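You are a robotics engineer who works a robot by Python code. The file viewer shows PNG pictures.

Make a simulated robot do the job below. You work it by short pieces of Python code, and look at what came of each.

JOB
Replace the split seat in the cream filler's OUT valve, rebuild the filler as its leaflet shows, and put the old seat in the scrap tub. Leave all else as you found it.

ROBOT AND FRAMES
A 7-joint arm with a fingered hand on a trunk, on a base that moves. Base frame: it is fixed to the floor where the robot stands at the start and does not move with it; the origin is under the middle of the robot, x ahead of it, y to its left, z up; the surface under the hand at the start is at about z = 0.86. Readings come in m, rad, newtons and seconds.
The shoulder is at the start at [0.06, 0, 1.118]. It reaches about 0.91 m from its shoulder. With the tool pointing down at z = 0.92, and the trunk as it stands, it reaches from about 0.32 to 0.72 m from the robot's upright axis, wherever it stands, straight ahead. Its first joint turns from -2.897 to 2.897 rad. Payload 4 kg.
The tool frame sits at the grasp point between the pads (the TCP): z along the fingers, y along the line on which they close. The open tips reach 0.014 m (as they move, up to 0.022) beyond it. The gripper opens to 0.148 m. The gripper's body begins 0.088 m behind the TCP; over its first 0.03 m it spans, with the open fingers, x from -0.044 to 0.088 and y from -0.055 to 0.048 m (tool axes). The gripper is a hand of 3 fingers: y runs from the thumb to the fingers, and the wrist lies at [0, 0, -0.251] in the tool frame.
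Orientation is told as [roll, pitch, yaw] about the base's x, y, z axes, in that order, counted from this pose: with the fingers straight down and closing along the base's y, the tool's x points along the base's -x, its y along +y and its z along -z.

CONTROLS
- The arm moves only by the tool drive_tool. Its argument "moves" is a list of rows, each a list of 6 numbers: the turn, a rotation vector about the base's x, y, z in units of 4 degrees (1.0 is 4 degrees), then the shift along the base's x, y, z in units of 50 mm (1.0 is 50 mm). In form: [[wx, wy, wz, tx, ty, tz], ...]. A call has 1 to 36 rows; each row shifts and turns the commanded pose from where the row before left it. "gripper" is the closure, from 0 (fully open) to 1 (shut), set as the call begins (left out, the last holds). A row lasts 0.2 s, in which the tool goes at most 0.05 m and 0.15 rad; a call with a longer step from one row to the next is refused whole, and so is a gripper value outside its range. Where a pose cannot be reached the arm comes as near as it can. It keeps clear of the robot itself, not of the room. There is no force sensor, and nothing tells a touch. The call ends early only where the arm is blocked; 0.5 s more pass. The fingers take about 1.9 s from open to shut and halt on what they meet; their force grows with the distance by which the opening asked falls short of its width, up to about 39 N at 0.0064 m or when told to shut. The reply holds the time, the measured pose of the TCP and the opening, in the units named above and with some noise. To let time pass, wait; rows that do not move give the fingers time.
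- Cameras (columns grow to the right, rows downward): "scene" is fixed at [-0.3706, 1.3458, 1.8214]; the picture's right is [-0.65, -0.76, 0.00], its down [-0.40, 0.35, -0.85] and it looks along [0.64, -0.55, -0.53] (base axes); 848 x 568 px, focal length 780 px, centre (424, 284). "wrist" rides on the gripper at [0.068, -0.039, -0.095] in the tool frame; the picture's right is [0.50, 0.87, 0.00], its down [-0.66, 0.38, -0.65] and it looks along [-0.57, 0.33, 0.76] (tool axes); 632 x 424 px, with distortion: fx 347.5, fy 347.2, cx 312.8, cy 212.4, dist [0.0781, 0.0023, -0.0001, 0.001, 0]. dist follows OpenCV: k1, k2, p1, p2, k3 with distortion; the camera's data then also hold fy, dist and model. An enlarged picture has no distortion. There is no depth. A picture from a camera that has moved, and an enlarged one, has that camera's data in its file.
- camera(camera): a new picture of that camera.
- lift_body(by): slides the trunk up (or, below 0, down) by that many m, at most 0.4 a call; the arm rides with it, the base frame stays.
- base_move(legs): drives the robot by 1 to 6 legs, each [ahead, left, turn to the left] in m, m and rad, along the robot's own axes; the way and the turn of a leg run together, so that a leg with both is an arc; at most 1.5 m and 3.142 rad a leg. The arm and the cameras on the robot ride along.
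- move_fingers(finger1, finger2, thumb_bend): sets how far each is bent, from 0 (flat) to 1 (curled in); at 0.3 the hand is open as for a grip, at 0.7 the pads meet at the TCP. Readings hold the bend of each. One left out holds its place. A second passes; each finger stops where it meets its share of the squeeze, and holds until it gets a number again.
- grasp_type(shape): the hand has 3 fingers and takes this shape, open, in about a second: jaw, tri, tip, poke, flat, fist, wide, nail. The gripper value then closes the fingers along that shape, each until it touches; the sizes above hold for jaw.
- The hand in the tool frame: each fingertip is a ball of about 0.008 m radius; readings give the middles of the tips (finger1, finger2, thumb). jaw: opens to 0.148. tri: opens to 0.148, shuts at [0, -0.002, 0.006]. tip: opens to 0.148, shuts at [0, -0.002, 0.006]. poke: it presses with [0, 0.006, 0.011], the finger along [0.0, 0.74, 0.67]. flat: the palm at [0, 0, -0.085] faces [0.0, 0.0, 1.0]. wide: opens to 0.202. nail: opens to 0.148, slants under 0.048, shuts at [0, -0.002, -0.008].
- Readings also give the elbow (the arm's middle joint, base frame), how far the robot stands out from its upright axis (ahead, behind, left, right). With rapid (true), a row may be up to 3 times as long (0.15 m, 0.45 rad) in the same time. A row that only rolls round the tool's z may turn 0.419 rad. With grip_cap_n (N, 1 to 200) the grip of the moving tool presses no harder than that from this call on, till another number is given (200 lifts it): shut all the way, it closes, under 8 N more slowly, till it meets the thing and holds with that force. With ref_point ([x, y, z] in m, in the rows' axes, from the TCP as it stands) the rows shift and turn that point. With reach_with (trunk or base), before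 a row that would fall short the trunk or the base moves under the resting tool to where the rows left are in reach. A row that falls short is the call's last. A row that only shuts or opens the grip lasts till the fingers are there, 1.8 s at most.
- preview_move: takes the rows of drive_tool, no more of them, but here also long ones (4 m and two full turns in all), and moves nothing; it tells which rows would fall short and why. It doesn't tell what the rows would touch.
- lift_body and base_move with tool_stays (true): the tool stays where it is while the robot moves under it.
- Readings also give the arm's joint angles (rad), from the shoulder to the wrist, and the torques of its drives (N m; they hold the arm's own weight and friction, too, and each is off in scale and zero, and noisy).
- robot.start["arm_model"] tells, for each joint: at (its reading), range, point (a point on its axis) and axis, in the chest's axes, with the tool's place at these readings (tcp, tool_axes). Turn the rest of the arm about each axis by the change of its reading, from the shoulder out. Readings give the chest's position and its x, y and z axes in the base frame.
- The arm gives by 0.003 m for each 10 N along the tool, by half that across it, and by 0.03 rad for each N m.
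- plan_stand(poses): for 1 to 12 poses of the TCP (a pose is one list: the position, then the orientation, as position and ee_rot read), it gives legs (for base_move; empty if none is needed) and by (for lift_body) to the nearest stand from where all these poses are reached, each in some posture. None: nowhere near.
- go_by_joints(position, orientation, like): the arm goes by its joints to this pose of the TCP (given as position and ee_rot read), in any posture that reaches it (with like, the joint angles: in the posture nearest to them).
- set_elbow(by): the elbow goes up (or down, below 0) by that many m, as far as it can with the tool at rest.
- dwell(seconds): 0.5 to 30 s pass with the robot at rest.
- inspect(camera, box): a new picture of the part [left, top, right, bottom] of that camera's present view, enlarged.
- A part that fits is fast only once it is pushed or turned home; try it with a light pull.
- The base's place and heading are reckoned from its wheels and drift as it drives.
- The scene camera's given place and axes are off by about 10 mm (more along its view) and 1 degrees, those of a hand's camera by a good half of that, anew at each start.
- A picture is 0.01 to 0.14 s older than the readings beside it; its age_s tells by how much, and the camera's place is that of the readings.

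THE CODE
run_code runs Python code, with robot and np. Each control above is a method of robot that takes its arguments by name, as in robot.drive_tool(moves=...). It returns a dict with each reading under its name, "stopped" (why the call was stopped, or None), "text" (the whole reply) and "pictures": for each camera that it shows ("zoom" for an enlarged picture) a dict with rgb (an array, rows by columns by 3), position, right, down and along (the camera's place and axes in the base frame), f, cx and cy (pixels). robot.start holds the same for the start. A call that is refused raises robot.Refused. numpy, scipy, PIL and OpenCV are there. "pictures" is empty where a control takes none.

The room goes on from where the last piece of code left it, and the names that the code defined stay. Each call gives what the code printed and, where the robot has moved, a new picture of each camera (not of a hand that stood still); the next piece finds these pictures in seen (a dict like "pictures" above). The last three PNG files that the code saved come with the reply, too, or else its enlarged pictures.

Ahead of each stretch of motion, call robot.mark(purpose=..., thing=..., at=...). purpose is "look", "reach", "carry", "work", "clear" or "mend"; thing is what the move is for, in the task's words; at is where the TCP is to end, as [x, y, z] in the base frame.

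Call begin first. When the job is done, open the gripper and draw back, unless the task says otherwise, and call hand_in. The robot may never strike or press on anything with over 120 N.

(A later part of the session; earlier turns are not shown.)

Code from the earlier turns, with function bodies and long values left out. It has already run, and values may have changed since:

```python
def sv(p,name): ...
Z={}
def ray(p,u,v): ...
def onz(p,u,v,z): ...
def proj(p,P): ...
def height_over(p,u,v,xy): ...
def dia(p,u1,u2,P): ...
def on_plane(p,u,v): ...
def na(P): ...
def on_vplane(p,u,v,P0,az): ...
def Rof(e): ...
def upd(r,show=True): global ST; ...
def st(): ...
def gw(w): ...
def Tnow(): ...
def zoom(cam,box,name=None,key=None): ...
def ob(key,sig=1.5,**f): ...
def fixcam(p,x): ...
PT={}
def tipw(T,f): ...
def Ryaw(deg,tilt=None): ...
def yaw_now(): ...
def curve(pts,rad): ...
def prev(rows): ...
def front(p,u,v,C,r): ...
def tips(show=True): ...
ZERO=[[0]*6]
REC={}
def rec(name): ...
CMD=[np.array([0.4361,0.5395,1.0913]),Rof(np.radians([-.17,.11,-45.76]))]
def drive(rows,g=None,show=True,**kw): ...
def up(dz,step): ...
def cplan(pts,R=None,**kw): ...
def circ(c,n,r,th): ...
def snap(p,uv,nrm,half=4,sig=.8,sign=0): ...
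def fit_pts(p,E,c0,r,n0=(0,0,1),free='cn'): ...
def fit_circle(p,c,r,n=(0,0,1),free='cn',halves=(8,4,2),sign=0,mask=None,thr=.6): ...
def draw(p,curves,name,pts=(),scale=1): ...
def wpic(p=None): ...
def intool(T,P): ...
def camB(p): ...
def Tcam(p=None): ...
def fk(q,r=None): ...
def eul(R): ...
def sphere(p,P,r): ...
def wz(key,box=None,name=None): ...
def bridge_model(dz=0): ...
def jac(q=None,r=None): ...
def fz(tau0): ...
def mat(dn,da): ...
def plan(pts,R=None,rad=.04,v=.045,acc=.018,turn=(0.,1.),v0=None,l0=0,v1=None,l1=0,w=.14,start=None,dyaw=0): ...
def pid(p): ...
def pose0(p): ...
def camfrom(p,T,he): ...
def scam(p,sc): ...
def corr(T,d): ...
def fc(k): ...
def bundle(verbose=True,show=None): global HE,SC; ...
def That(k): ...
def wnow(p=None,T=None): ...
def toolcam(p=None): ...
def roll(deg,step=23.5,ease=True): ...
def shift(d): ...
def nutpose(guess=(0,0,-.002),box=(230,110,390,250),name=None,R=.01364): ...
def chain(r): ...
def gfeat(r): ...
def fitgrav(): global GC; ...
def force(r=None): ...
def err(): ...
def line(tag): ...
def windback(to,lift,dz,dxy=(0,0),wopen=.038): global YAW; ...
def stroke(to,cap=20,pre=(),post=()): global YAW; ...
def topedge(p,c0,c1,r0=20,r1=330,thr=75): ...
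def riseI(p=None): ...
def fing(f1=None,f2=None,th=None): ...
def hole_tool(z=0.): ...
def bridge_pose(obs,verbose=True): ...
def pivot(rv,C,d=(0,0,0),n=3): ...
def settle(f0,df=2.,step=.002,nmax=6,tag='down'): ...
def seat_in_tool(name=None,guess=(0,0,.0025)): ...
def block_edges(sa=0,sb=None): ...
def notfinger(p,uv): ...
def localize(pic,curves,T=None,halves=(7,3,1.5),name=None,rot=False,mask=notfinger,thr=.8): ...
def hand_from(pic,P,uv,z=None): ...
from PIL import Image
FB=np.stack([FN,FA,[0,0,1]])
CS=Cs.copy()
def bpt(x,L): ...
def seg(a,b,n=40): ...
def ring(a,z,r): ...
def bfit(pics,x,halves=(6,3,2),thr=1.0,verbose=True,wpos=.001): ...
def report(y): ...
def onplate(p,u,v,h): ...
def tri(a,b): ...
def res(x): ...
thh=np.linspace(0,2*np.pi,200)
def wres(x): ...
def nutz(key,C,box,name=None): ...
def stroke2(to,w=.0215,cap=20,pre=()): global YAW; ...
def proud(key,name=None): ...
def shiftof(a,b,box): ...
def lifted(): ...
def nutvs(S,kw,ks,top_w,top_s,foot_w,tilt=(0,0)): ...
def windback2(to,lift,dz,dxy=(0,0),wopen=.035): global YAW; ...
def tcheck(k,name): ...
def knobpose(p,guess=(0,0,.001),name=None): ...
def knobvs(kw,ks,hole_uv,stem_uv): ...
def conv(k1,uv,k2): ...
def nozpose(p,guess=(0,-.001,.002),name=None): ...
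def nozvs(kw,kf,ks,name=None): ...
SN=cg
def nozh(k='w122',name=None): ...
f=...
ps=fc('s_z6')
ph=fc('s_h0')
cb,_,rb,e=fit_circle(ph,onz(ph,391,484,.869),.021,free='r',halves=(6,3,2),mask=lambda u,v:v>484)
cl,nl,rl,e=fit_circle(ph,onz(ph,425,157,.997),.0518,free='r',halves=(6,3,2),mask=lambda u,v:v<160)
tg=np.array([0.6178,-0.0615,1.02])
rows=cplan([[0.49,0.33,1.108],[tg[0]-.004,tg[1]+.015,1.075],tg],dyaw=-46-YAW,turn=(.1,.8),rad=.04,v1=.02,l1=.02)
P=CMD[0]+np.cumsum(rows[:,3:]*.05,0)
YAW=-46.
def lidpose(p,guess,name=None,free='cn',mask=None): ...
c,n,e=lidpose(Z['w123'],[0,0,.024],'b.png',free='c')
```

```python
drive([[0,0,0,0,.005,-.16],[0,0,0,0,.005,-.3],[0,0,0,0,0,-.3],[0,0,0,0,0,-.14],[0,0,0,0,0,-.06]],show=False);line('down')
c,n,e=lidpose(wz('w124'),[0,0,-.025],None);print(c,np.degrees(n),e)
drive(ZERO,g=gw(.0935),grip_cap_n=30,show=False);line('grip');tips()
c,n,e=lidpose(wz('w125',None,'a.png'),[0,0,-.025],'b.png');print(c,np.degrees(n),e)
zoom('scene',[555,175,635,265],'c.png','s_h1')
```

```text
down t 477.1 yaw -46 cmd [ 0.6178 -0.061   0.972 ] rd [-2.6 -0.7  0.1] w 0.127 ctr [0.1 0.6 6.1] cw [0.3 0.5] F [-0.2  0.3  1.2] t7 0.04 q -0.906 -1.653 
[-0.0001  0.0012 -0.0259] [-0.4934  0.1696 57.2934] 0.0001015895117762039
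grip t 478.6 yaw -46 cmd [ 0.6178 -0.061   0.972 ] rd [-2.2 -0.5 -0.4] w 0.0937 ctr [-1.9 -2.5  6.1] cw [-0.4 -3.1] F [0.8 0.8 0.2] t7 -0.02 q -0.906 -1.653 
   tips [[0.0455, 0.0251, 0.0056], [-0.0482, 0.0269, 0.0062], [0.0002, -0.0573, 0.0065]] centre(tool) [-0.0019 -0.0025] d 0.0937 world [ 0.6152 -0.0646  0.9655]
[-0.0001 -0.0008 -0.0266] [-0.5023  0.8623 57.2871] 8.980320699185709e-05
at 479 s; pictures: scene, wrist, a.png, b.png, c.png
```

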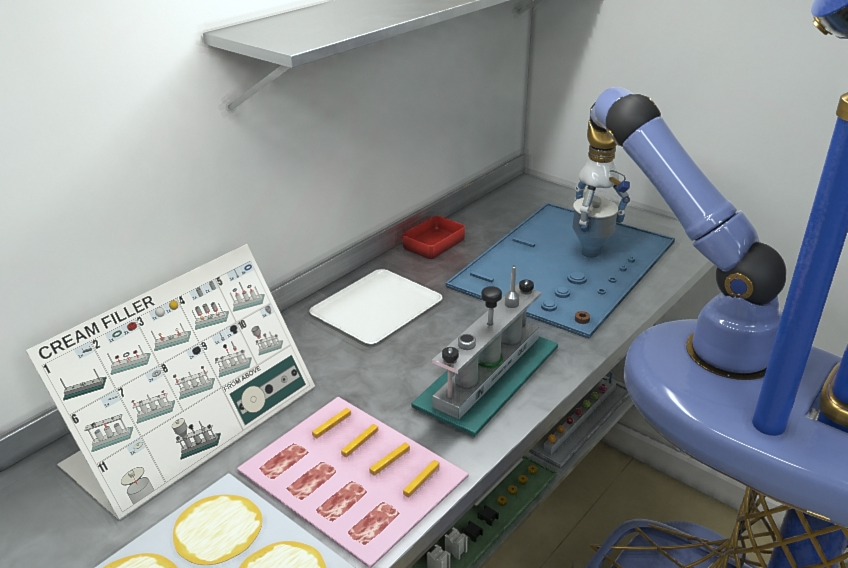

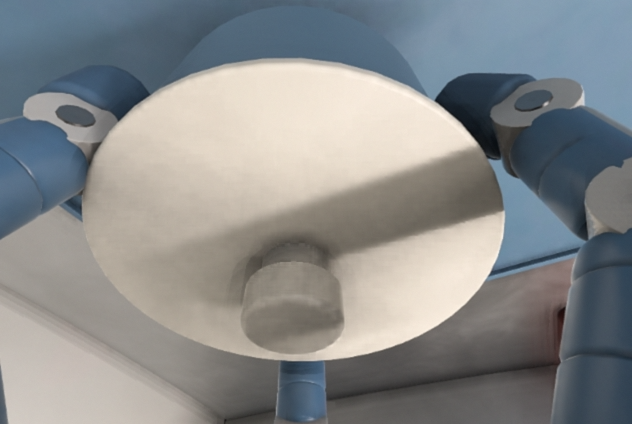

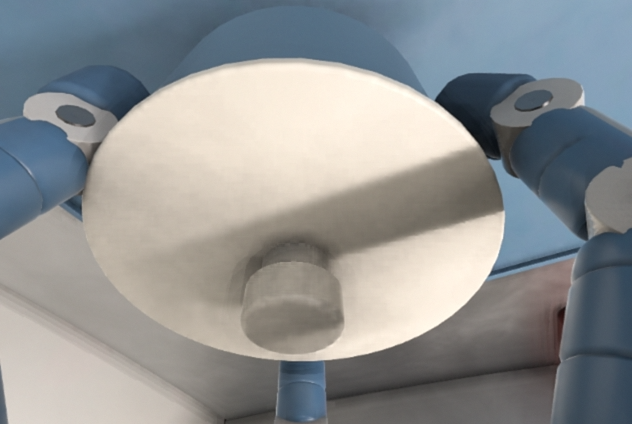

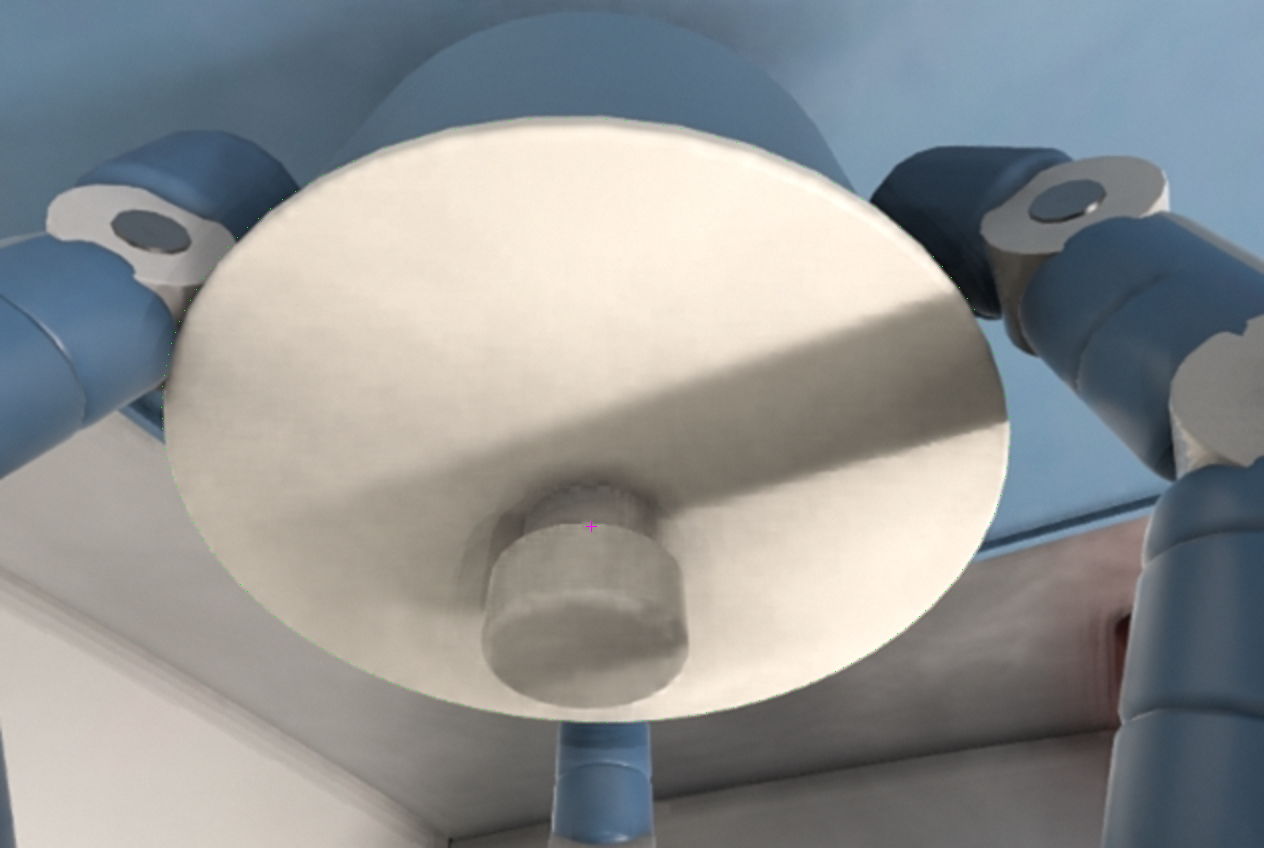

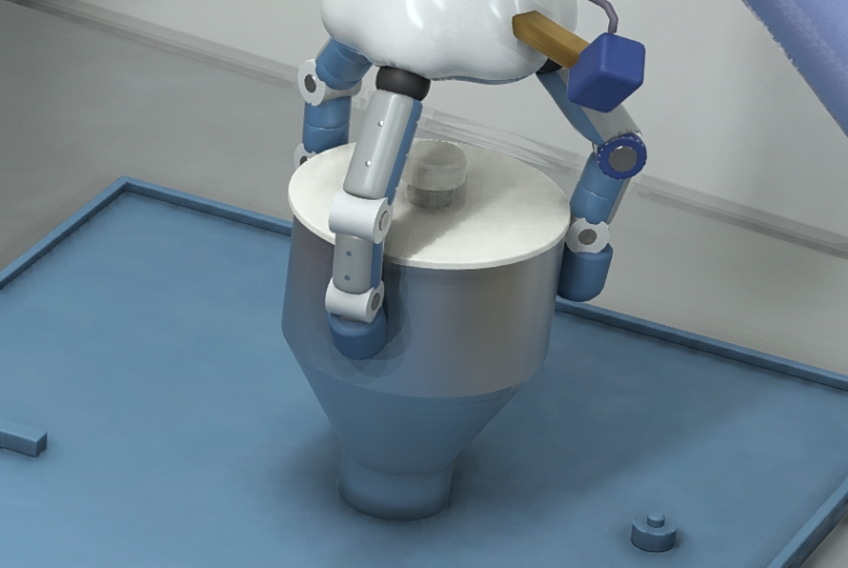

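```python
c,_,r,e=fit_circle(ph,cb+[0,0,.070],.049,free='r',halves=(6,3,2),mask=lambda u,v:v>325);print('cone start circle',c,r,e)
print(dia(ph,266,568,cb+[0,0,.095]))
Image.fromarray(np.hstack([REC['hopper_on']['wrist']['rgb'],REC['hopper_park']['wrist']['rgb']])).save('a.png')
for k in ['hopper_on','hopper_park']:
    p=dict(REC[k]['wrist']);p['cam']='wrist';print(k,lidpose(p,[0,0,-.027]))
```

```text
cone start circle [ 0.6167 -0.0628  0.939 ] 0.04961455123196011 5.683035861787228e-05
0.10110677079145286
hopper_on (array([-0.0018, -0.0012, -0.0278]), array([-0.0086,  0.0045,  1.    ]), np.float64(9.915904403658138e-05))
hopper_park (array([-0.0024, -0.0005, -0.0282]), array([-0.0208,  0.0058,  0.9998]), np.float64(0.00014918675786264324))
at 479 s; pictures: a.png
```

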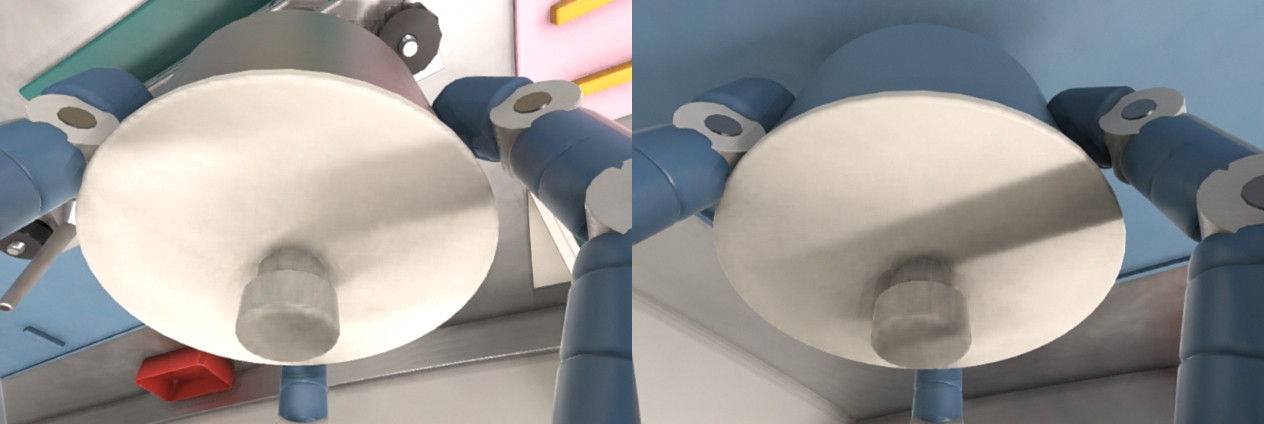

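```python
p=zoom('scene',[445,318,495,362],None,'s_sp');ps=fc('s_sp')
cS,_,rS,e=fit_circle(ps,np.array([.4366,.538,1.007]),.0122,free='r',halves=(8,4,2));print('spigot',cS,rS,e)
tg=np.array([0.4366,0.5385,1.115]);c=CMD[0]
robot.mark(purpose="carry",thing="hopper with lid",at=tg.tolist())
drive([[0,0,0,0,0,.08],[0,0,0,0,0,.16],[0,0,0,0,0,.16]],show=False);f,_=line('lift');tips();print(lidpose(wz('w126'),[0,0,-.026]))
c=CMD[0]
rows=cplan([[c[0],c[1]+.01,1.04],[0.605,0.20,1.11],[0.56,0.48,1.14],[0.46,0.538,1.14],tg],rad=.06,v=.042,acc=.014,v1=.012,l1=.015)
P=CMD[0]+np.cumsum(rows[:,3:]*.05,0);print(P.round(3));prev(rows)
print('least distance to nozzle, knob',np.linalg.norm(P[:,:2]-[.473,.381],axis=1).min(),np.linalg.norm(P[:,:2]-[.455,.458],axis=1).min())
```

```text
spigot [0.4355 0.5383 1.007 ] 0.011886805569958154 2.0192941358919244e-05
lift t 479.7 yaw -46 cmd [ 0.6178 -0.061   0.992 ] rd [-1.9 -0.8  0.1] w 0.0945 ctr [-1.1 -2.2  6.4] cw [-0.8 -2.3] F [ 0.   0.  -2.1] t7 -0.02 q -0.941 -1.644 
   tips [[0.0466, 0.026, 0.0067], [-0.0482, 0.0269, 0.0062], [0.0001, -0.0576, 0.0063]] centre(tool) [-0.0011 -0.0022] d 0.0948 world [ 0.6151 -0.0641  0.9857]
(array([-0.0002, -0.0011, -0.0258]), array([-0.0095,  0.0126,  0.9999]), np.float64(8.750972594782219e-05))
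[[ 0.618 -0.057  1.005]
 [ 0.617 -0.042  1.029]
 [ 0.616 -0.009  1.051]
 [ 0.614  0.031  1.063]
 [ 0.612  0.071  1.074]
 [ 0.61   0.111  1.085]
 [ 0.607  0.151  1.096]
 [ 0.604  0.192  1.106]
 [ 0.599  0.233  1.113]
 [ 0.593  0.274  1.118]
 [ 0.587  0.315  1.122]
 [ 0.58   0.356  1.127]
 [ 0.573  0.397  1.131]
 [ 0.566  0.438  1.135]
 [ 0.548  0.475  1.139]
 [ 0.518  0.504  1.14 ]
 [ 0.483  0.524  1.138]
 [ 0.457  0.534  1.13 ]
 [ 0.445  0.538  1.122]
 [ 0.437  0.538  1.115]]
20 every row is in reach
fingertips at the last pose, as now bent (base frame): [[0.423, 0.59, 1.109], [0.489, 0.523, 1.109], [0.394, 0.499, 1.109]]
least distance to nozzle, knob 0.10160687442276603 0.07127625825727775
at 480 s; pictures: scene, wrist, 910_zoom.png
```

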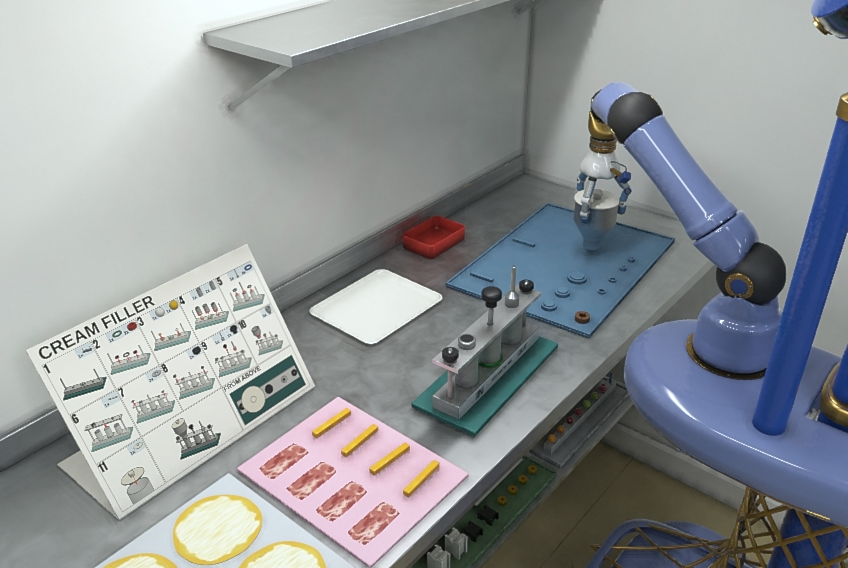

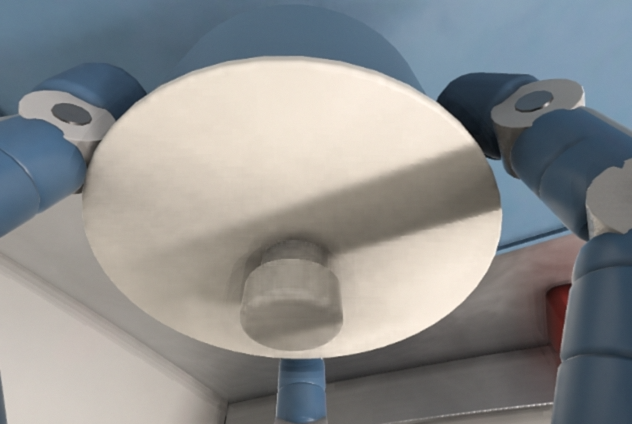

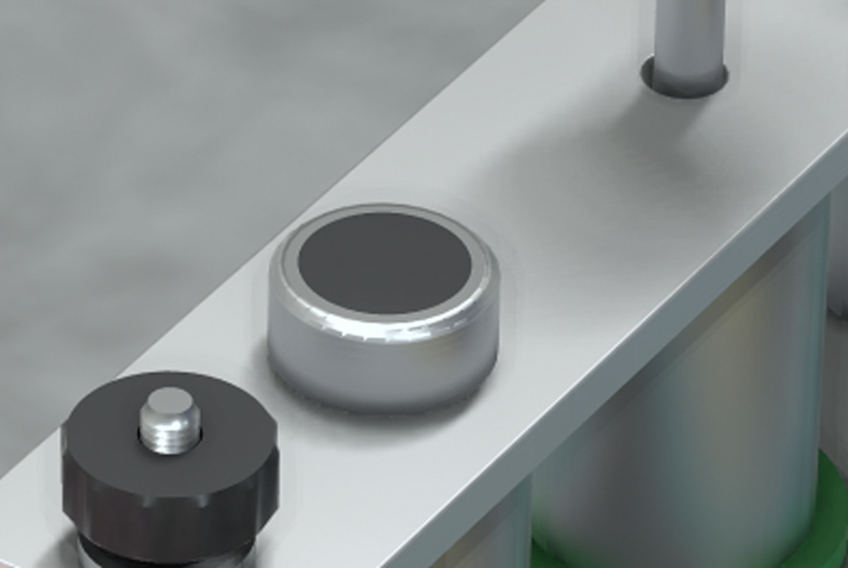

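```python
tg=np.array([0.4364,0.5385,1.115]);c=CMD[0]
rows=cplan([[c[0],c[1]+.01,1.04],[0.605,0.20,1.11],[0.565,0.50,1.14],[0.46,0.545,1.14],tg],rad=.06,v=.042,acc=.014,v1=.012,l1=.015)
drive(rows,show=False);line('hover');tips();print(lidpose(wz('w127',None,'a.png'),[0,0,-.026]))
zoom('scene',[425,255,515,365],'b.png','s_h2');zoom('scene',[445,318,495,362],'c.png','s_h3')
```

```text
hover t 484.4 yaw -46 cmd [0.4364 0.5385 1.115 ] rd [-0.2  2.  -0.4] w 0.0946 ctr [-1.3 -3.8  6.4] cw [-1.8 -3.6] F [ 0.3  0.2 -2.3] t7 0.0 q -1.107 -0.279 
   tips [[0.0458, 0.0253, 0.0063], [-0.0482, 0.0257, 0.0068], [0.0008, -0.0592, 0.0061]] centre(tool) [-0.0013 -0.0038] d 0.0948 world [0.4344 0.5369 1.1082]
(array([-0.0001, -0.002 , -0.0248]), array([-0.0094,  0.0082,  0.9999]), np.float64(0.00010656122753590834))
at 484 s; pictures: scene, wrist, a.png, b.png, c.png
```

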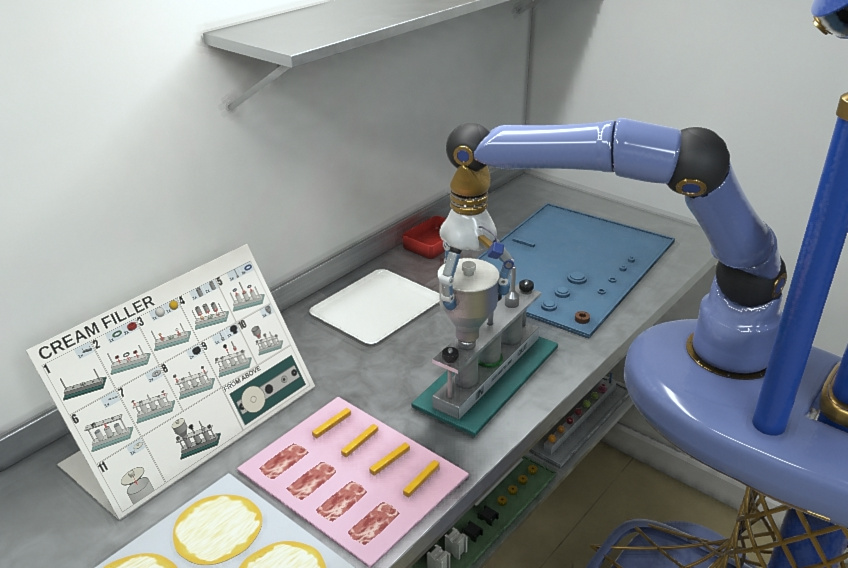

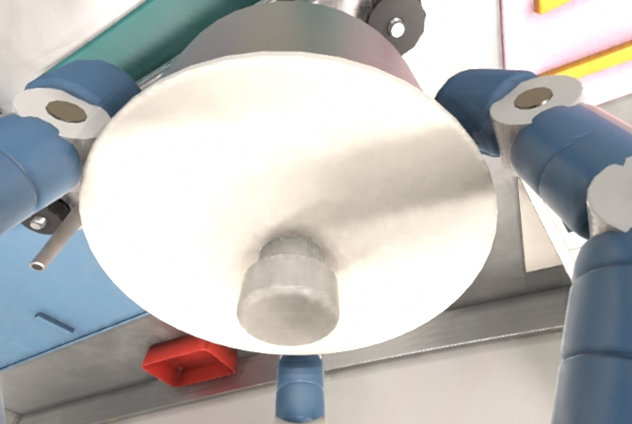

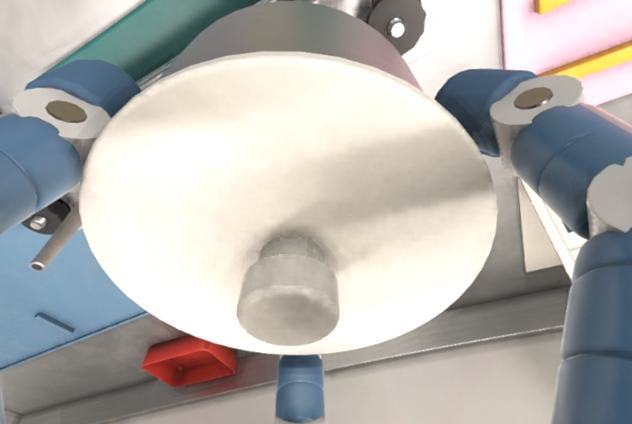

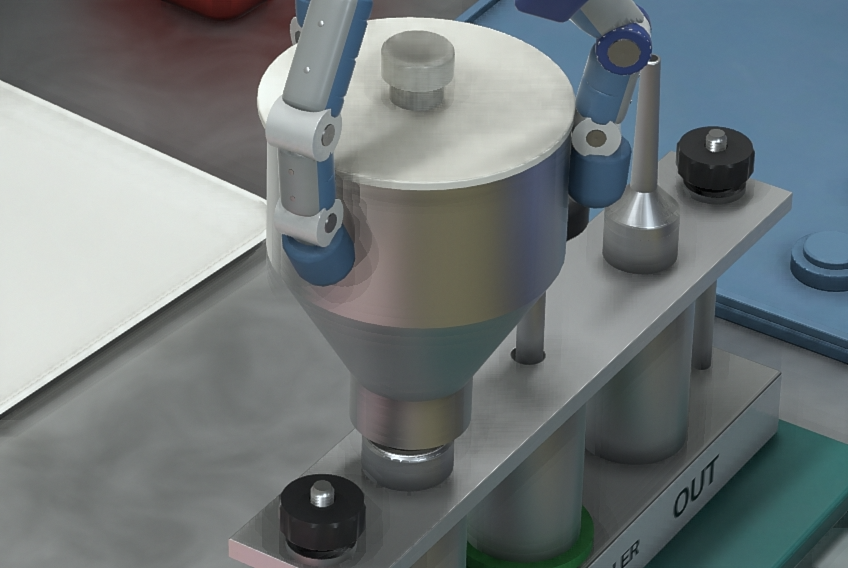

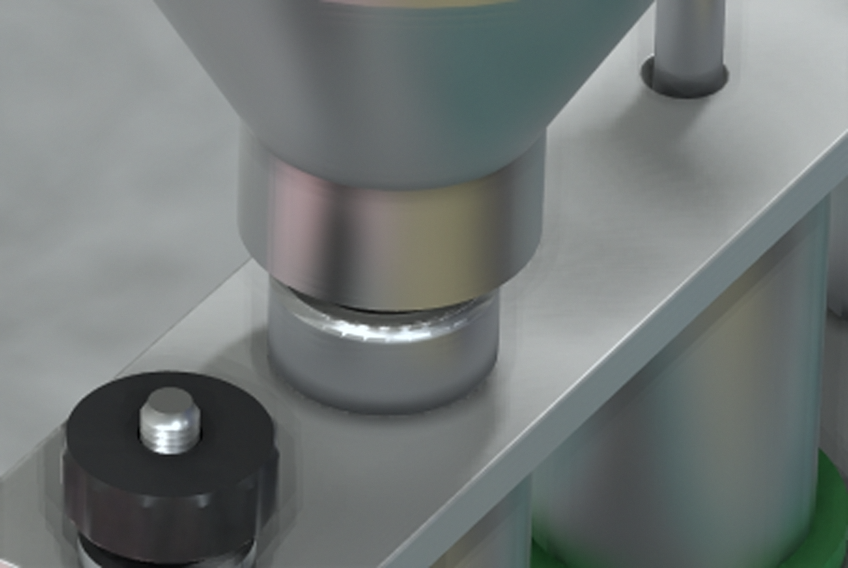

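```python
def hopvs(kw,ks,stud_uv,neck_uv):
    pf=wnow(Z[kw]);T=pose0(Z[kw]);q=toolcam(Z[kw]);ps=fc(ks)
    cst,_,r,e=fit_circle(pf,onz(pf,*stud_uv,1.0152),.00275,free='',halves=(3,2));d=PT['studI']-cst;print('hand off by (n,a)',FB@d*1e3)
    c,n,e=lidpose(Z[kw],[0,0,-.025]);c2,_,r,e2=fit_circle(q,c+[0,0,.058],.0498,free='',halves=(8,4,2),mask=lambda u,v:v<45 and 195<u<400)
    L=tipw(T,c)+d;C2=tipw(T,c2)+d;print('lid',FB@(L-cS)*1e3,'cone start',FB@(C2-cS)*1e3,e2,'tool',c,c2)
    for z in L[2]-.1275+np.array([-.001,0,.001]):
        cn,_,r,e=fit_circle(ps,onz(ps,*neck_uv,z),.02095,free='',halves=(6,3,2),mask=lambda u,v:v>neck_uv[1]+5);print('neck bottom',FB@(cn-cS)*1e3,round(e,6))
hopvs('w127','s_h3',(397,27.5),(390,222))
ps=fc('s_h2');cl,nl,rl,e=fit_circle(ps,onz(ps,417,100,1.1395),.0516,free='n',halves=(6,3,2),mask=lambda u,v:(v<100 and (372<u<570)) or (u<270 and v<125));print('lid by scene',FB@(cl-cS)*1e3,np.degrees(FB@nl),e)
cc,nc,rl,e=fit_circle(ps,onz(ps,415,238,1.0815),.0498,free='n',halves=(6,3,2),mask=lambda u,v:v>260 and 290<u<560);print('cone start by scene',FB@(cc-cS)*1e3,np.degrees(FB@nc),e)
# the same wrist measure on the seated hopper, before it was taken off
p=dict(REC['hopper_on']['wrist']);p['cam']='wrist';p['T']=REC['hopper_on']['T'];Z['h_on']=p
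hopvs('h_on','s_h3',(410,46.5),(390,222))
```

```text
hand off by (n,a) [ 0.6749 -0.459   0.0111]
lid [  0.3062  -0.2609 132.8819] cone start [ 0.4661 -2.1249 74.8865] 3.601083753386469e-05 tool [-0.0001 -0.002  -0.0248] [-0.0017 -0.0029  0.0332]
neck bottom [ 1.5744 -3.7405  4.3819] 4.1e-05
neck bottom [ 0.8634 -2.5926  5.3819] 4.8e-05
neck bottom [ 0.1485 -1.4439  6.3819] 5.4e-05
lid by scene [  0.6046  -1.0856 132.5   ] [-0.4327  0.2743 57.2935] 6.088315456027893e-05
cone start by scene [ 1.0509 -3.4111 74.5   ] [-0.5229 -0.3792 57.2921] 4.885827161336606e-05
hand off by (n,a) [0.4922 0.2161 0.0111]
lid [  0.7265  -1.9364 111.0412] cone start [ 1.0017 -2.6366 53.0441] 7.82689446700291e-05 tool [-0.0019 -0.0012 -0.0278] [-0.0025 -0.0013  0.0302]
neck bottom [ 17.0987 -28.9719 -17.4588] 0.000126
neck bottom [ 16.3873 -27.8125 -16.4588] 0.000115
neck bottom [ 15.6781 -26.6564 -15.4588] 0.000102
at 484 s; pictures: none, as the robot has not moved
```

```python
cS=CS+np.array([.0004,.0810,0])@FB;cS[2]=1.0056
drive(shift([.0003,.001,-.003])+up(-.003,.003),show=False);line('near')
wz('w128',None,'a.png');zoom('scene',[445,318,495,362],'c.png','s_h4')
hopvs('w128','s_h4',(398,30),(388,258))
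```

```text
near t 485.3 yaw -46 cmd [0.4367 0.5395 1.109 ] rd [-0.3  1.1 -0.4] w 0.0946 ctr [-1.3 -3.8  6.7] cw [-1.8 -3.6] F [ 0.1  0.4 -3.2] t7 0.0 q -1.098 -0.281 
hand off by (n,a) [0.6223 0.2755 0.0111]
lid [  0.1276   2.7672 127.329 ] cone start [ 0.046   0.7772 69.3327] 3.305540311667604e-05 tool [-0.0002 -0.0018 -0.0244] [-0.0017 -0.0029  0.0336]
neck bottom [ 1.3755 -1.645  -1.171 ] 3.9e-05
neck bottom [ 0.6667 -0.5019 -0.171 ] 4.9e-05
neck bottom [-0.0473  0.6352  0.829 ] 5.1e-05
at 485 s; pictures: scene, wrist, a.png, c.png
```

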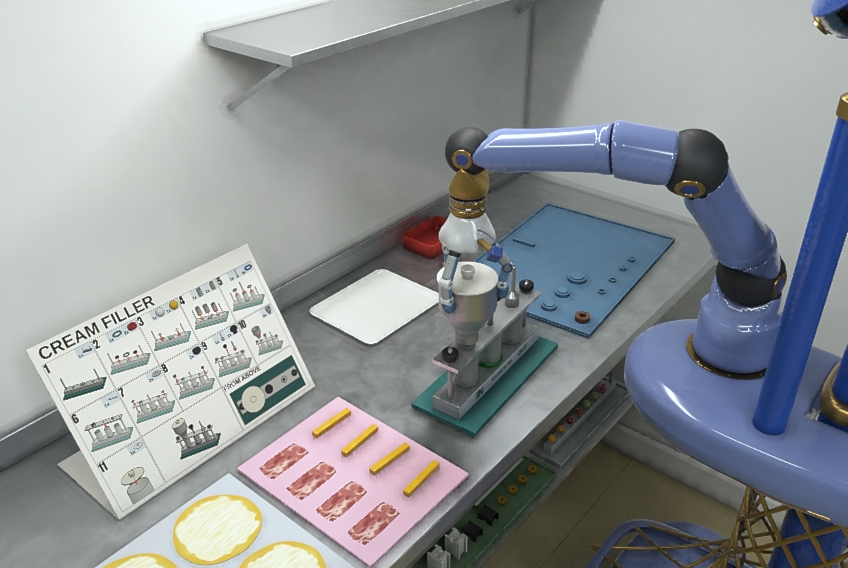

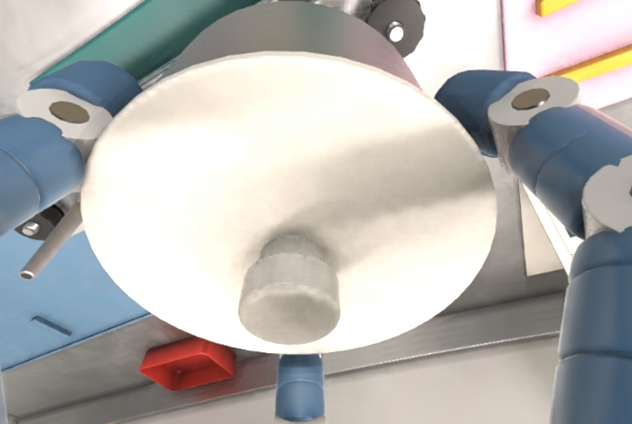

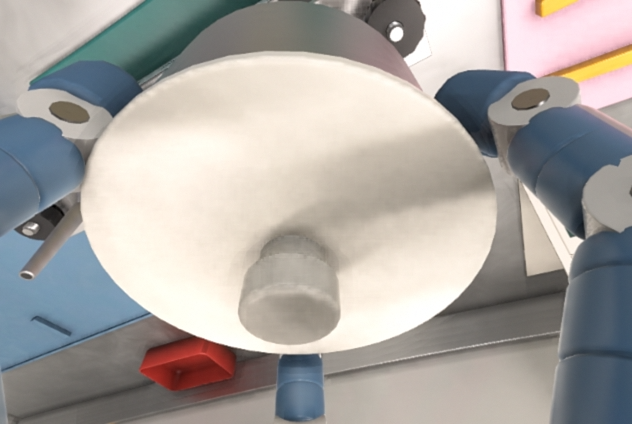

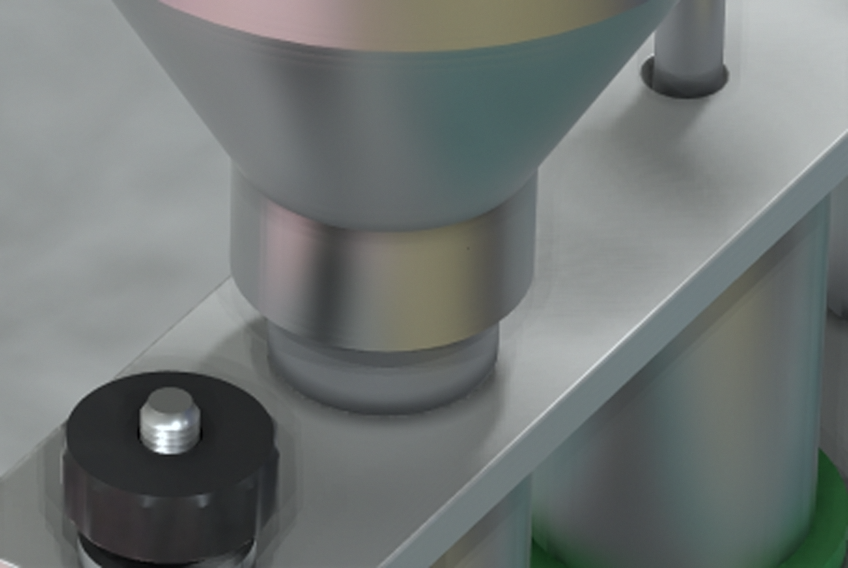

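```python
print(CMD, YAW)
print(list(Z.keys())[-30:])
print(line('now'))
```

```text
[array([0.4367, 0.5395, 1.109 ]), array([[-0.6947,  0.7193,  0.    ],
       [ 0.7193,  0.6947, -0.    ],
       [-0.    , -0.    , -1.    ]])] -46.0
['w117', 's_z1', 's_k8', 'w118', 'w119', 'w119f', 'w120f', 'w120', 's_z2', 'w121f', 'w121', 's_z3', 's_z4', 'w122', 's_z5', 's_z6', 's_h0', 's_z7', 'w123', 'w124', 'w125', 's_h1', 's_sp', 'w126', 'w127', 's_h2', 's_h3', 'h_on', 'w128', 's_h4']
now t 485.3 yaw -46 cmd [0.4367 0.5395 1.109 ] rd [-0.3  1.1 -0.4] w 0.0946 ctr [-1.3 -3.8  6.7] cw [-1.8 -3.6] F [ 0.1  0.4 -3.2] t7 0.0 q -1.098 -0.281 
(array([ 0.0578,  0.3524, -3.211 ]), array([-0.0018, -0.0036]))
at 485 s; pictures: none, as the robot has not moved
```

```python
robot.mark(purpose='carry',thing='hopper onto the IN spigot',at=[0.4367,0.5395,1.093])
drive(up(-.005,.0025),show=False);F,_=line('d1')
if F[2]<3:
    drive(up(-.005,.0025),show=False);F,_=line('d2')
p=zoom('scene',[445,318,495,362],None,'s_h5')
th=np.linspace(0,2*np.pi,200)
draw(fc('s_h5'),[circ([cS[0],cS[1],.9907],[0,0,1],.021,th)],'a.png')
```

```text
d1 t 486.2 yaw -46 cmd [0.4367 0.5395 1.104 ] rd [1.2 0.6 0.8] w 0.0946 ctr [-1.4 -3.8  6. ] cw [-1.7 -3.6] F [ 0.2  0.1 -2.6] t7 0.02 q -1.096 -0.286 
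d2 t 487.1 yaw -46 cmd [0.4367 0.5395 1.099 ] rd [0.2 1.6 0.9] w 0.0932 ctr [-1.  -3.4  5.6] cw [-1.7 -3.1] F [ 0.2  0.  -3.2] t7 0.03 q -1.091 -0.288
at 487 s; pictures: scene, wrist, a.png
```

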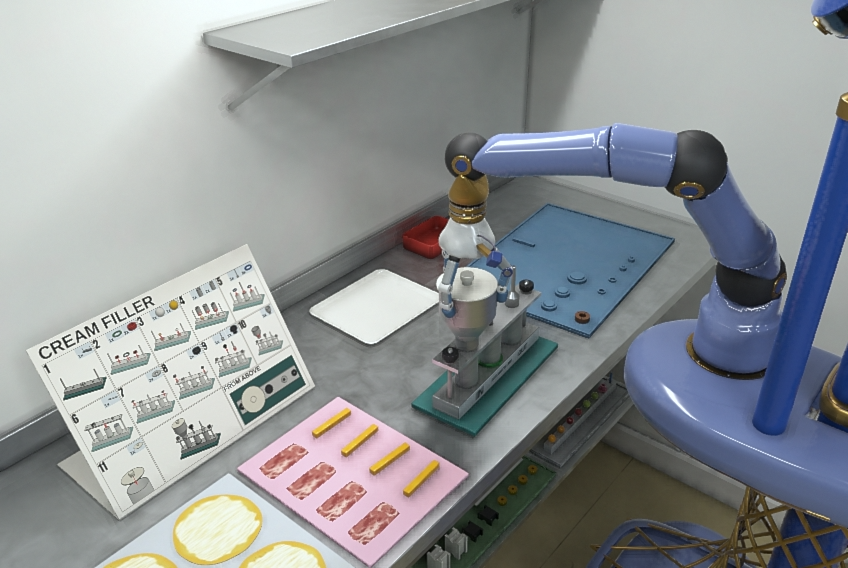

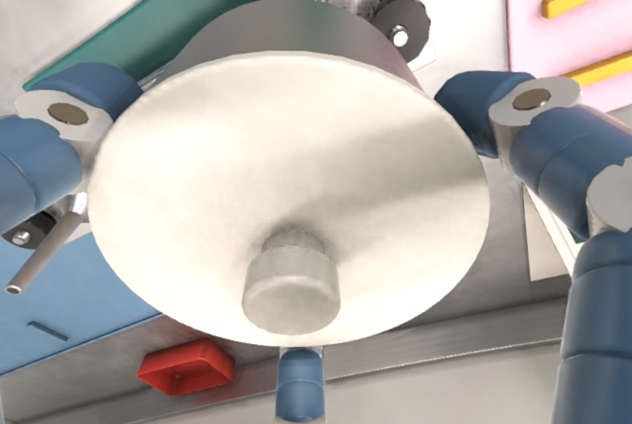

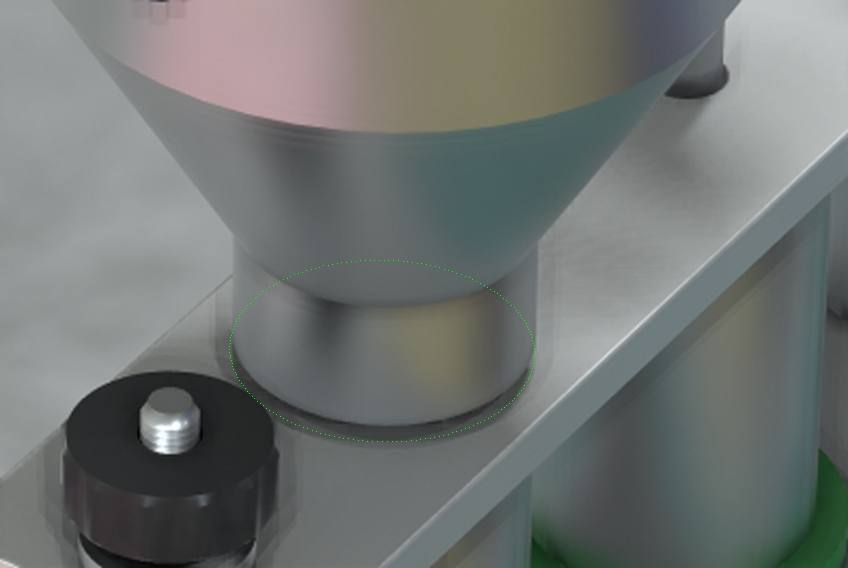

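```python
robot.mark(purpose='work',thing='press the hopper home',at=[0.4367,0.5395,1.092])
for i in range(4):
    drive(up(-.002,.002),show=False);F,_=line('p%d'%i)
    if F[2]>12: break
p=zoom('scene',[445,318,495,362],None,'s_h6')
draw(fc('s_h6'),[circ([cS[0],cS[1],.9907],[0,0,1],.021,th)],'a.png')
```

```text
p0 t 487.8 yaw -46 cmd [0.4367 0.5395 1.097 ] rd [1.8 1.9 1.6] w 0.0928 ctr [-1.  -3.4  5.6] cw [-1.7 -3.1] F [-0.1 -0.5 -0.5] t7 0.01 q -1.089 -0.288 
p1 t 488.5 yaw -46 cmd [0.4367 0.5395 1.095 ] rd [0.7 0.7 2.3] w 0.093 ctr [-1.  -3.4  5.6] cw [-1.7 -3.1] F [ 0.2 -0.2  3.4] t7 0.02 q -1.087 -0.29 
p2 t 489.0 yaw -46 cmd [0.4367 0.5395 1.093 ] rd [0.9 0.5 2.3] w 0.0935 ctr [-1.3 -3.7  6. ] cw [-1.7 -3.5] F [ 0.2 -0.1  3.8] t7 0.04 q -1.086 -0.291 
p3 t 489.5 yaw -46 cmd [0.4367 0.5395 1.091 ] rd [0.7 0.6 1.5] w 0.0936 ctr [-1.3 -3.7  6. ] cw [-1.7 -3.5] F [0.2 0.1 4. ] t7 0.06 q -1.084 -0.293
at 490 s; pictures: scene, wrist, a.png
```

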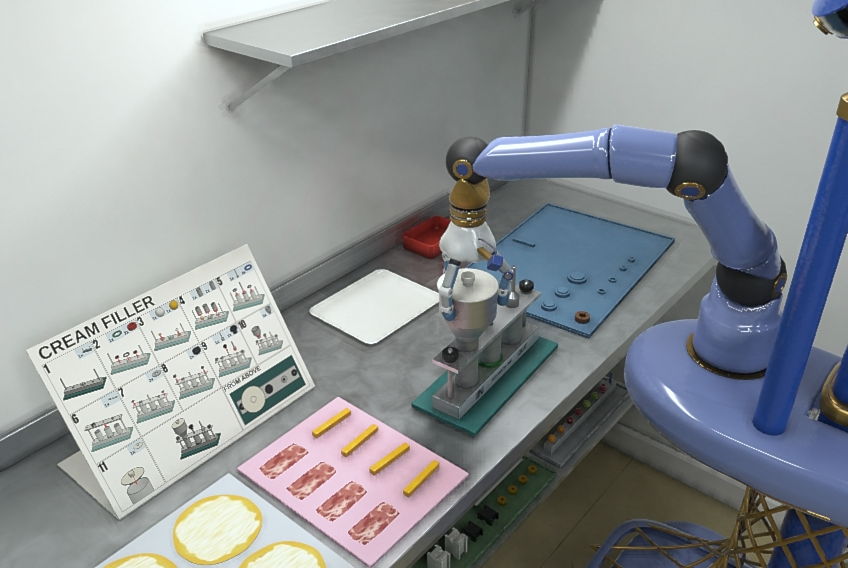

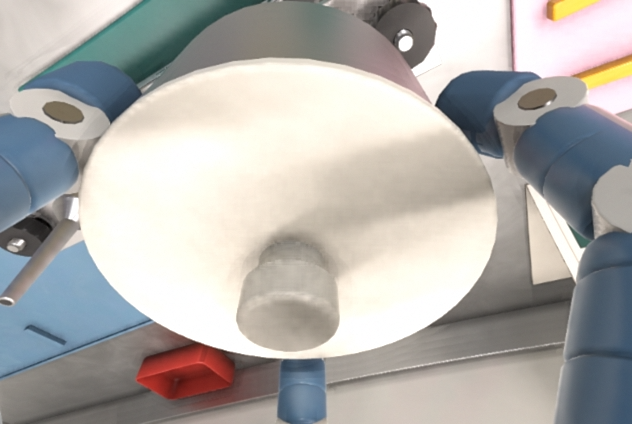

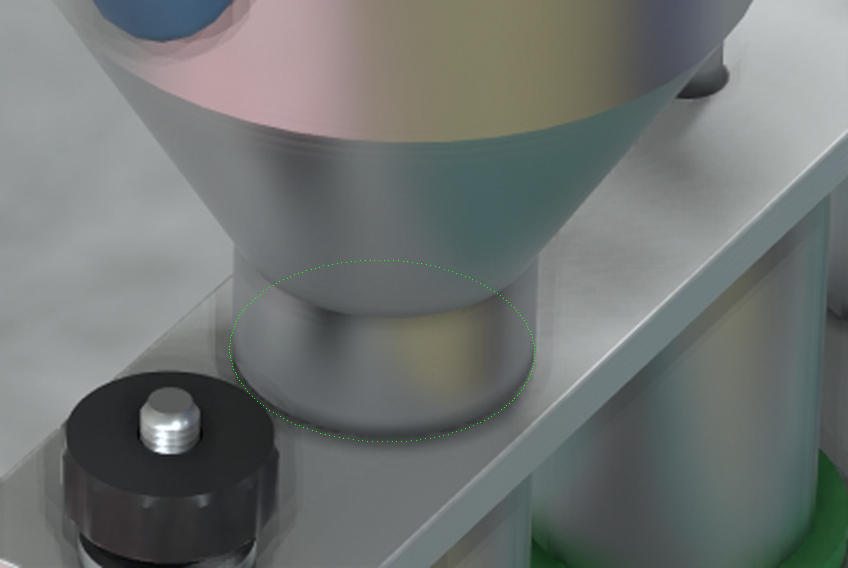

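```python
import cv2
def warp_to(ksrc,kdst):
    a=Z[ksrc];b=Z[kdst]
    def KR(p):
        K=np.array([[p['f'],0,p['cx']],[0,p['f'],p['cy']],[0,0,1.]]);R=np.array([p['right'],p['down'],p['along']]);return K@R
    H=KR(b)@np.linalg.inv(KR(a))
    h,w=np.asarray(b['rgb']).shape[:2]
    return cv2.warpPerspective(np.asarray(a['rgb']).astype(np.uint8),H,(w,h),flags=cv2.INTER_CUBIC)
for k in Z:
    if Z[k].get('cam','')=='scene' or k.startswith('s_'):
        pass
print([ (k,round(Z[k]['f'])) for k in list(Z)[:25]])
A=warp_to('s_hop','s_h6');B=warp_to('s_in','s_h6');Cc=np.asarray(Z['s_h6']['rgb']).astype(np.uint8)
Image.fromarray(np.hstack([A[:,200:600],B[:,200:600],Cc[:,200:600]])).save('a.png')
```

```text
[('w0_filler', 821), ('w0_mat', 995), ('w0_back', 795), ('s_fill', 2333), ('s_mat', 2955), ('s_out', 6331), ('s_in', 5540), ('s_hop', 5214), ('s_body', 1539), ('s_hand', 3166), ('s_disc', 1343), ('s_base', 3181), ('s_pegs', 6818), ('w0_pegs', 1561), ('w1_out', 1139), ('w1_hop', 1056), ('w1_mat', 791), ('s_hand1', 3166), ('s_hand2', 2462), ('w2_out', 985), ('w2_hop', 668), ('w2_bars', 930), ('w3_in', 1588), ('w3_out', 996), ('s_nohop', 3854)]
at 490 s; pictures: a.png
```

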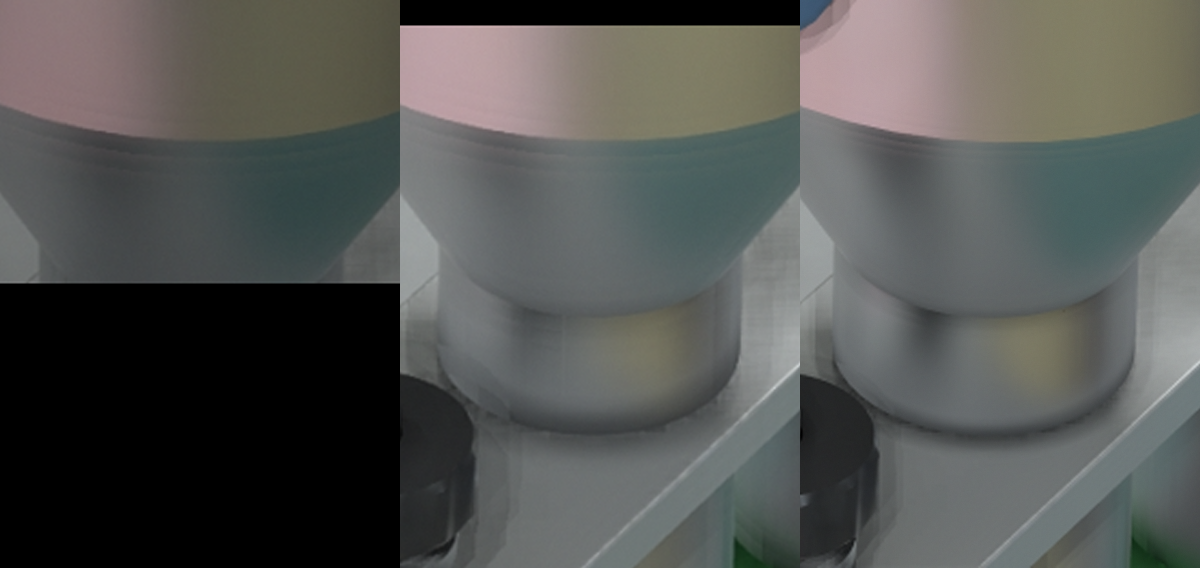

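```python
from scipy import ndimage as ndi
def edge_y(im,x,y0,y1,wd=8):
    g=im[y0:y1,x-wd:x+wd].astype(float).mean(1)
    d=np.linalg.norm(ndi.gaussian_filter1d(g,1.5,axis=0,order=1),axis=1);i=d[1:-1].argmax()+1
    return y0+i+.5*(d[i-1]-d[i+1])/(d[i-1]-2*d[i]+d[i+1])
H5=warp_to('s_h5','s_h6')
for nm,x,y0,y1 in [('cyl/cone',420,110,165),('cone/neck',420,290,335),('neck bottom',385,415,455),('plate edge top',620,320,360),('plate edge top',480,445,480),('plate far edge',150,320,360),('nut',170,360,383)]:
    print(nm,[round(edge_y(im,x,y0,y1,3 if 'plate' in nm else 8),1) for im in (B,H5,Cc)])
print('px/mm vertical',np.diff(proj(fc('s_h6'),np.array([[cS[0],cS[1],.99],[cS[0],cS[1],.991]])),axis=0))
Image.fromarray(np.vstack([B[280:480,180:600],Cc[280:480,180:600]])).resize((1260,1200),Image.BICUBIC).save('a.png')
print(REC.keys())
```

```text
cyl/cone [np.float64(139.7), np.float64(131.7), np.float64(141.6)]
cone/neck [np.float64(315.9), np.float64(305.9), np.float64(316.5)]
neck bottom [np.float64(434.6), np.float64(424.9), np.float64(428.5)]
plate edge top [np.float64(347.2), np.float64(345.2), np.float64(345.2)]
plate edge top [np.float64(473.2), np.float64(471.2), np.float64(471.0)]
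plate far edge [np.float64(348.3), np.float64(346.4), np.float64(346.6)]
nut [np.float64(370.4), np.float64(370.7), np.float64(370.9)]
px/mm vertical [[ 0.1244 -5.84  ]]
dict_keys(['hopper_on', 'hopper_park', 'knob_on', 'knob_hover', 'knob_park', 'nutI_on', 'nutI_free', 'nutI_hover', 'nutI_park', 'noz_on', 'noz_hover', 'noz_park', 'nutO_on', 'nutO_free', 'nutO_hover', 'nutO_park', 'bridge_on', 'bridge_on2', 'bridge_l1', 'bridge_l2', 'bridge_l3', 'bridge_park', 'tube_on', 'tube_l1', 'tube_l2', 'tube_park', 'ball_on', 'ball_park', 'seat_on', 'seat_hover', 'old_park', 'bridge_g'])
at 490 s; pictures: a.png
```

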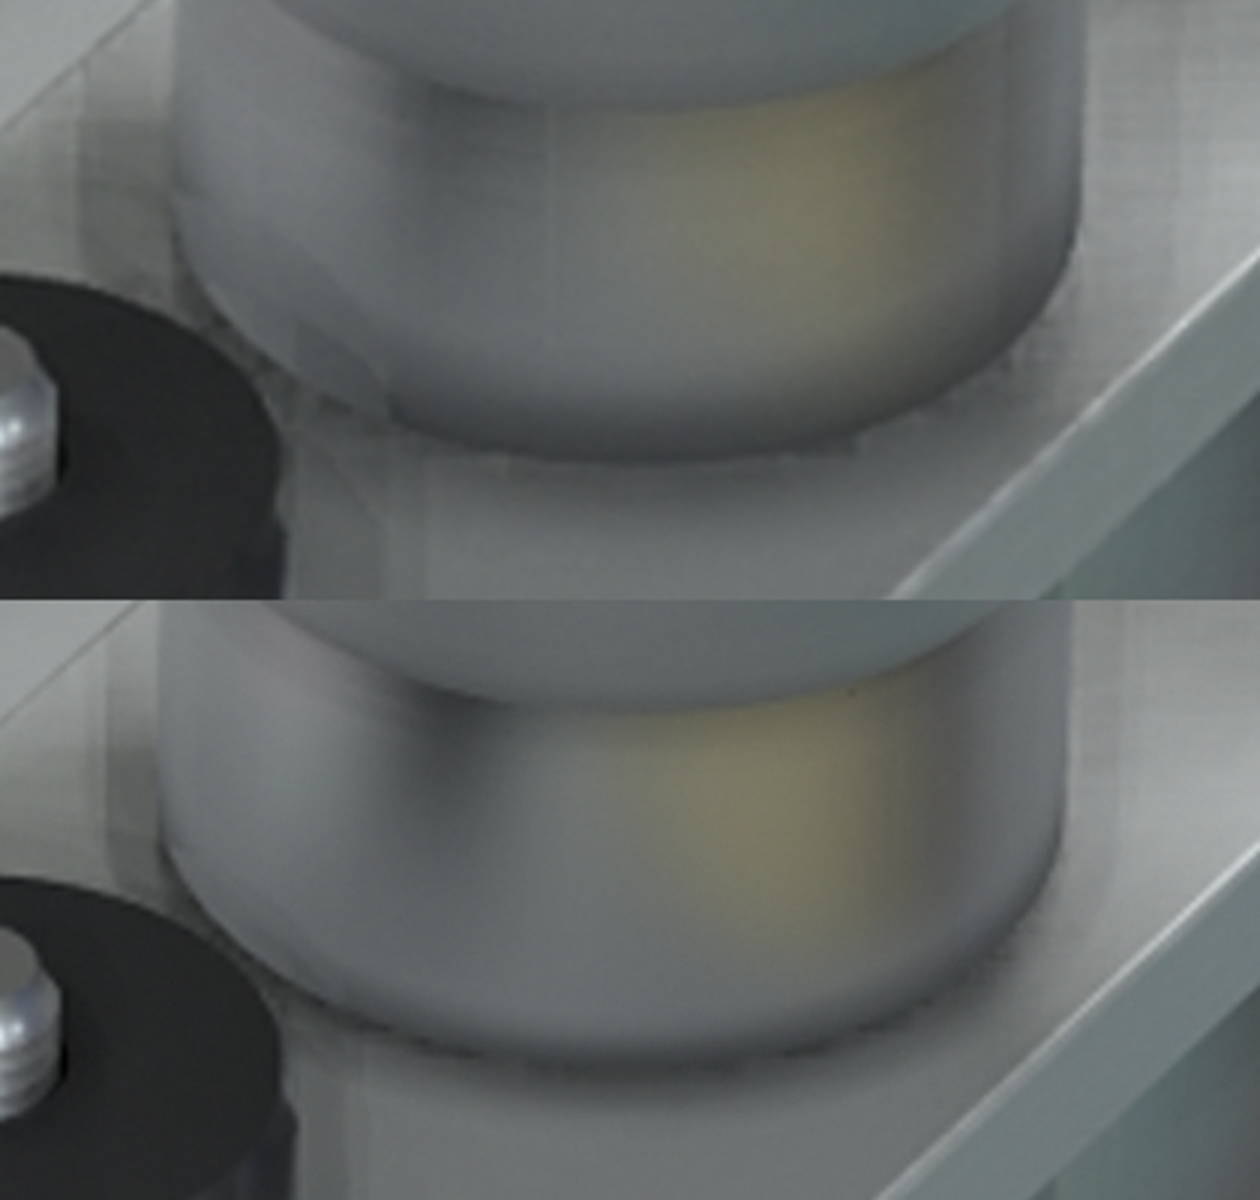

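```python
robot.mark(purpose='work',thing='light pull on the hopper',at=[0.4367,0.5395,1.097])
for i in range(3):
    drive(up(.002,.002),show=False);F,_=line('u%d'%i)
    p=zoom('scene',[445,318,495,362],None,'s_h7');im=np.asarray(p['rgb'])
    e=[round(edge_y(im,x,y0,y1,8),1) for x,y0,y1 in [(420,100,165),(420,280,335)]];print(e)
    if e[1]<312 or F[2]<-7: break
```

```text
u0 t 490.0 yaw -46 cmd [0.4367 0.5395 1.093 ] rd [0.9 0.1 0.8] w 0.0937 ctr [-1.3 -3.7  6. ] cw [-1.7 -3.5] F [0.8 0.1 1.1] t7 0.0 q -1.084 -0.291 
[np.float64(139.7), np.float64(314.7)]
u1 t 490.6 yaw -46 cmd [0.4367 0.5395 1.095 ] rd [ 0.4  2.5 -1. ] w 0.0939 ctr [-1.7 -3.5  6. ] cw [-1.3 -3.7] F [ 0.6 -0.5 -1.3] t7 -0.01 q -1.084 -0.288 
[np.float64(142.3), np.float64(314.1)]
u2 t 491.3 yaw -46 cmd [0.4367 0.5395 1.097 ] rd [-0.4  1.4 -0.4] w 0.0933 ctr [-1.7 -3.1  5.9] cw [-1.  -3.4] F [ 0.1 -0.  -2.6] t7 0.01 q -1.084 -0.286 
[np.float64(138.9), np.float64(308.0)]
at 491 s; pictures: scene, wrist, 935_zoom.png, 937_zoom.png, 939_zoom.png
```

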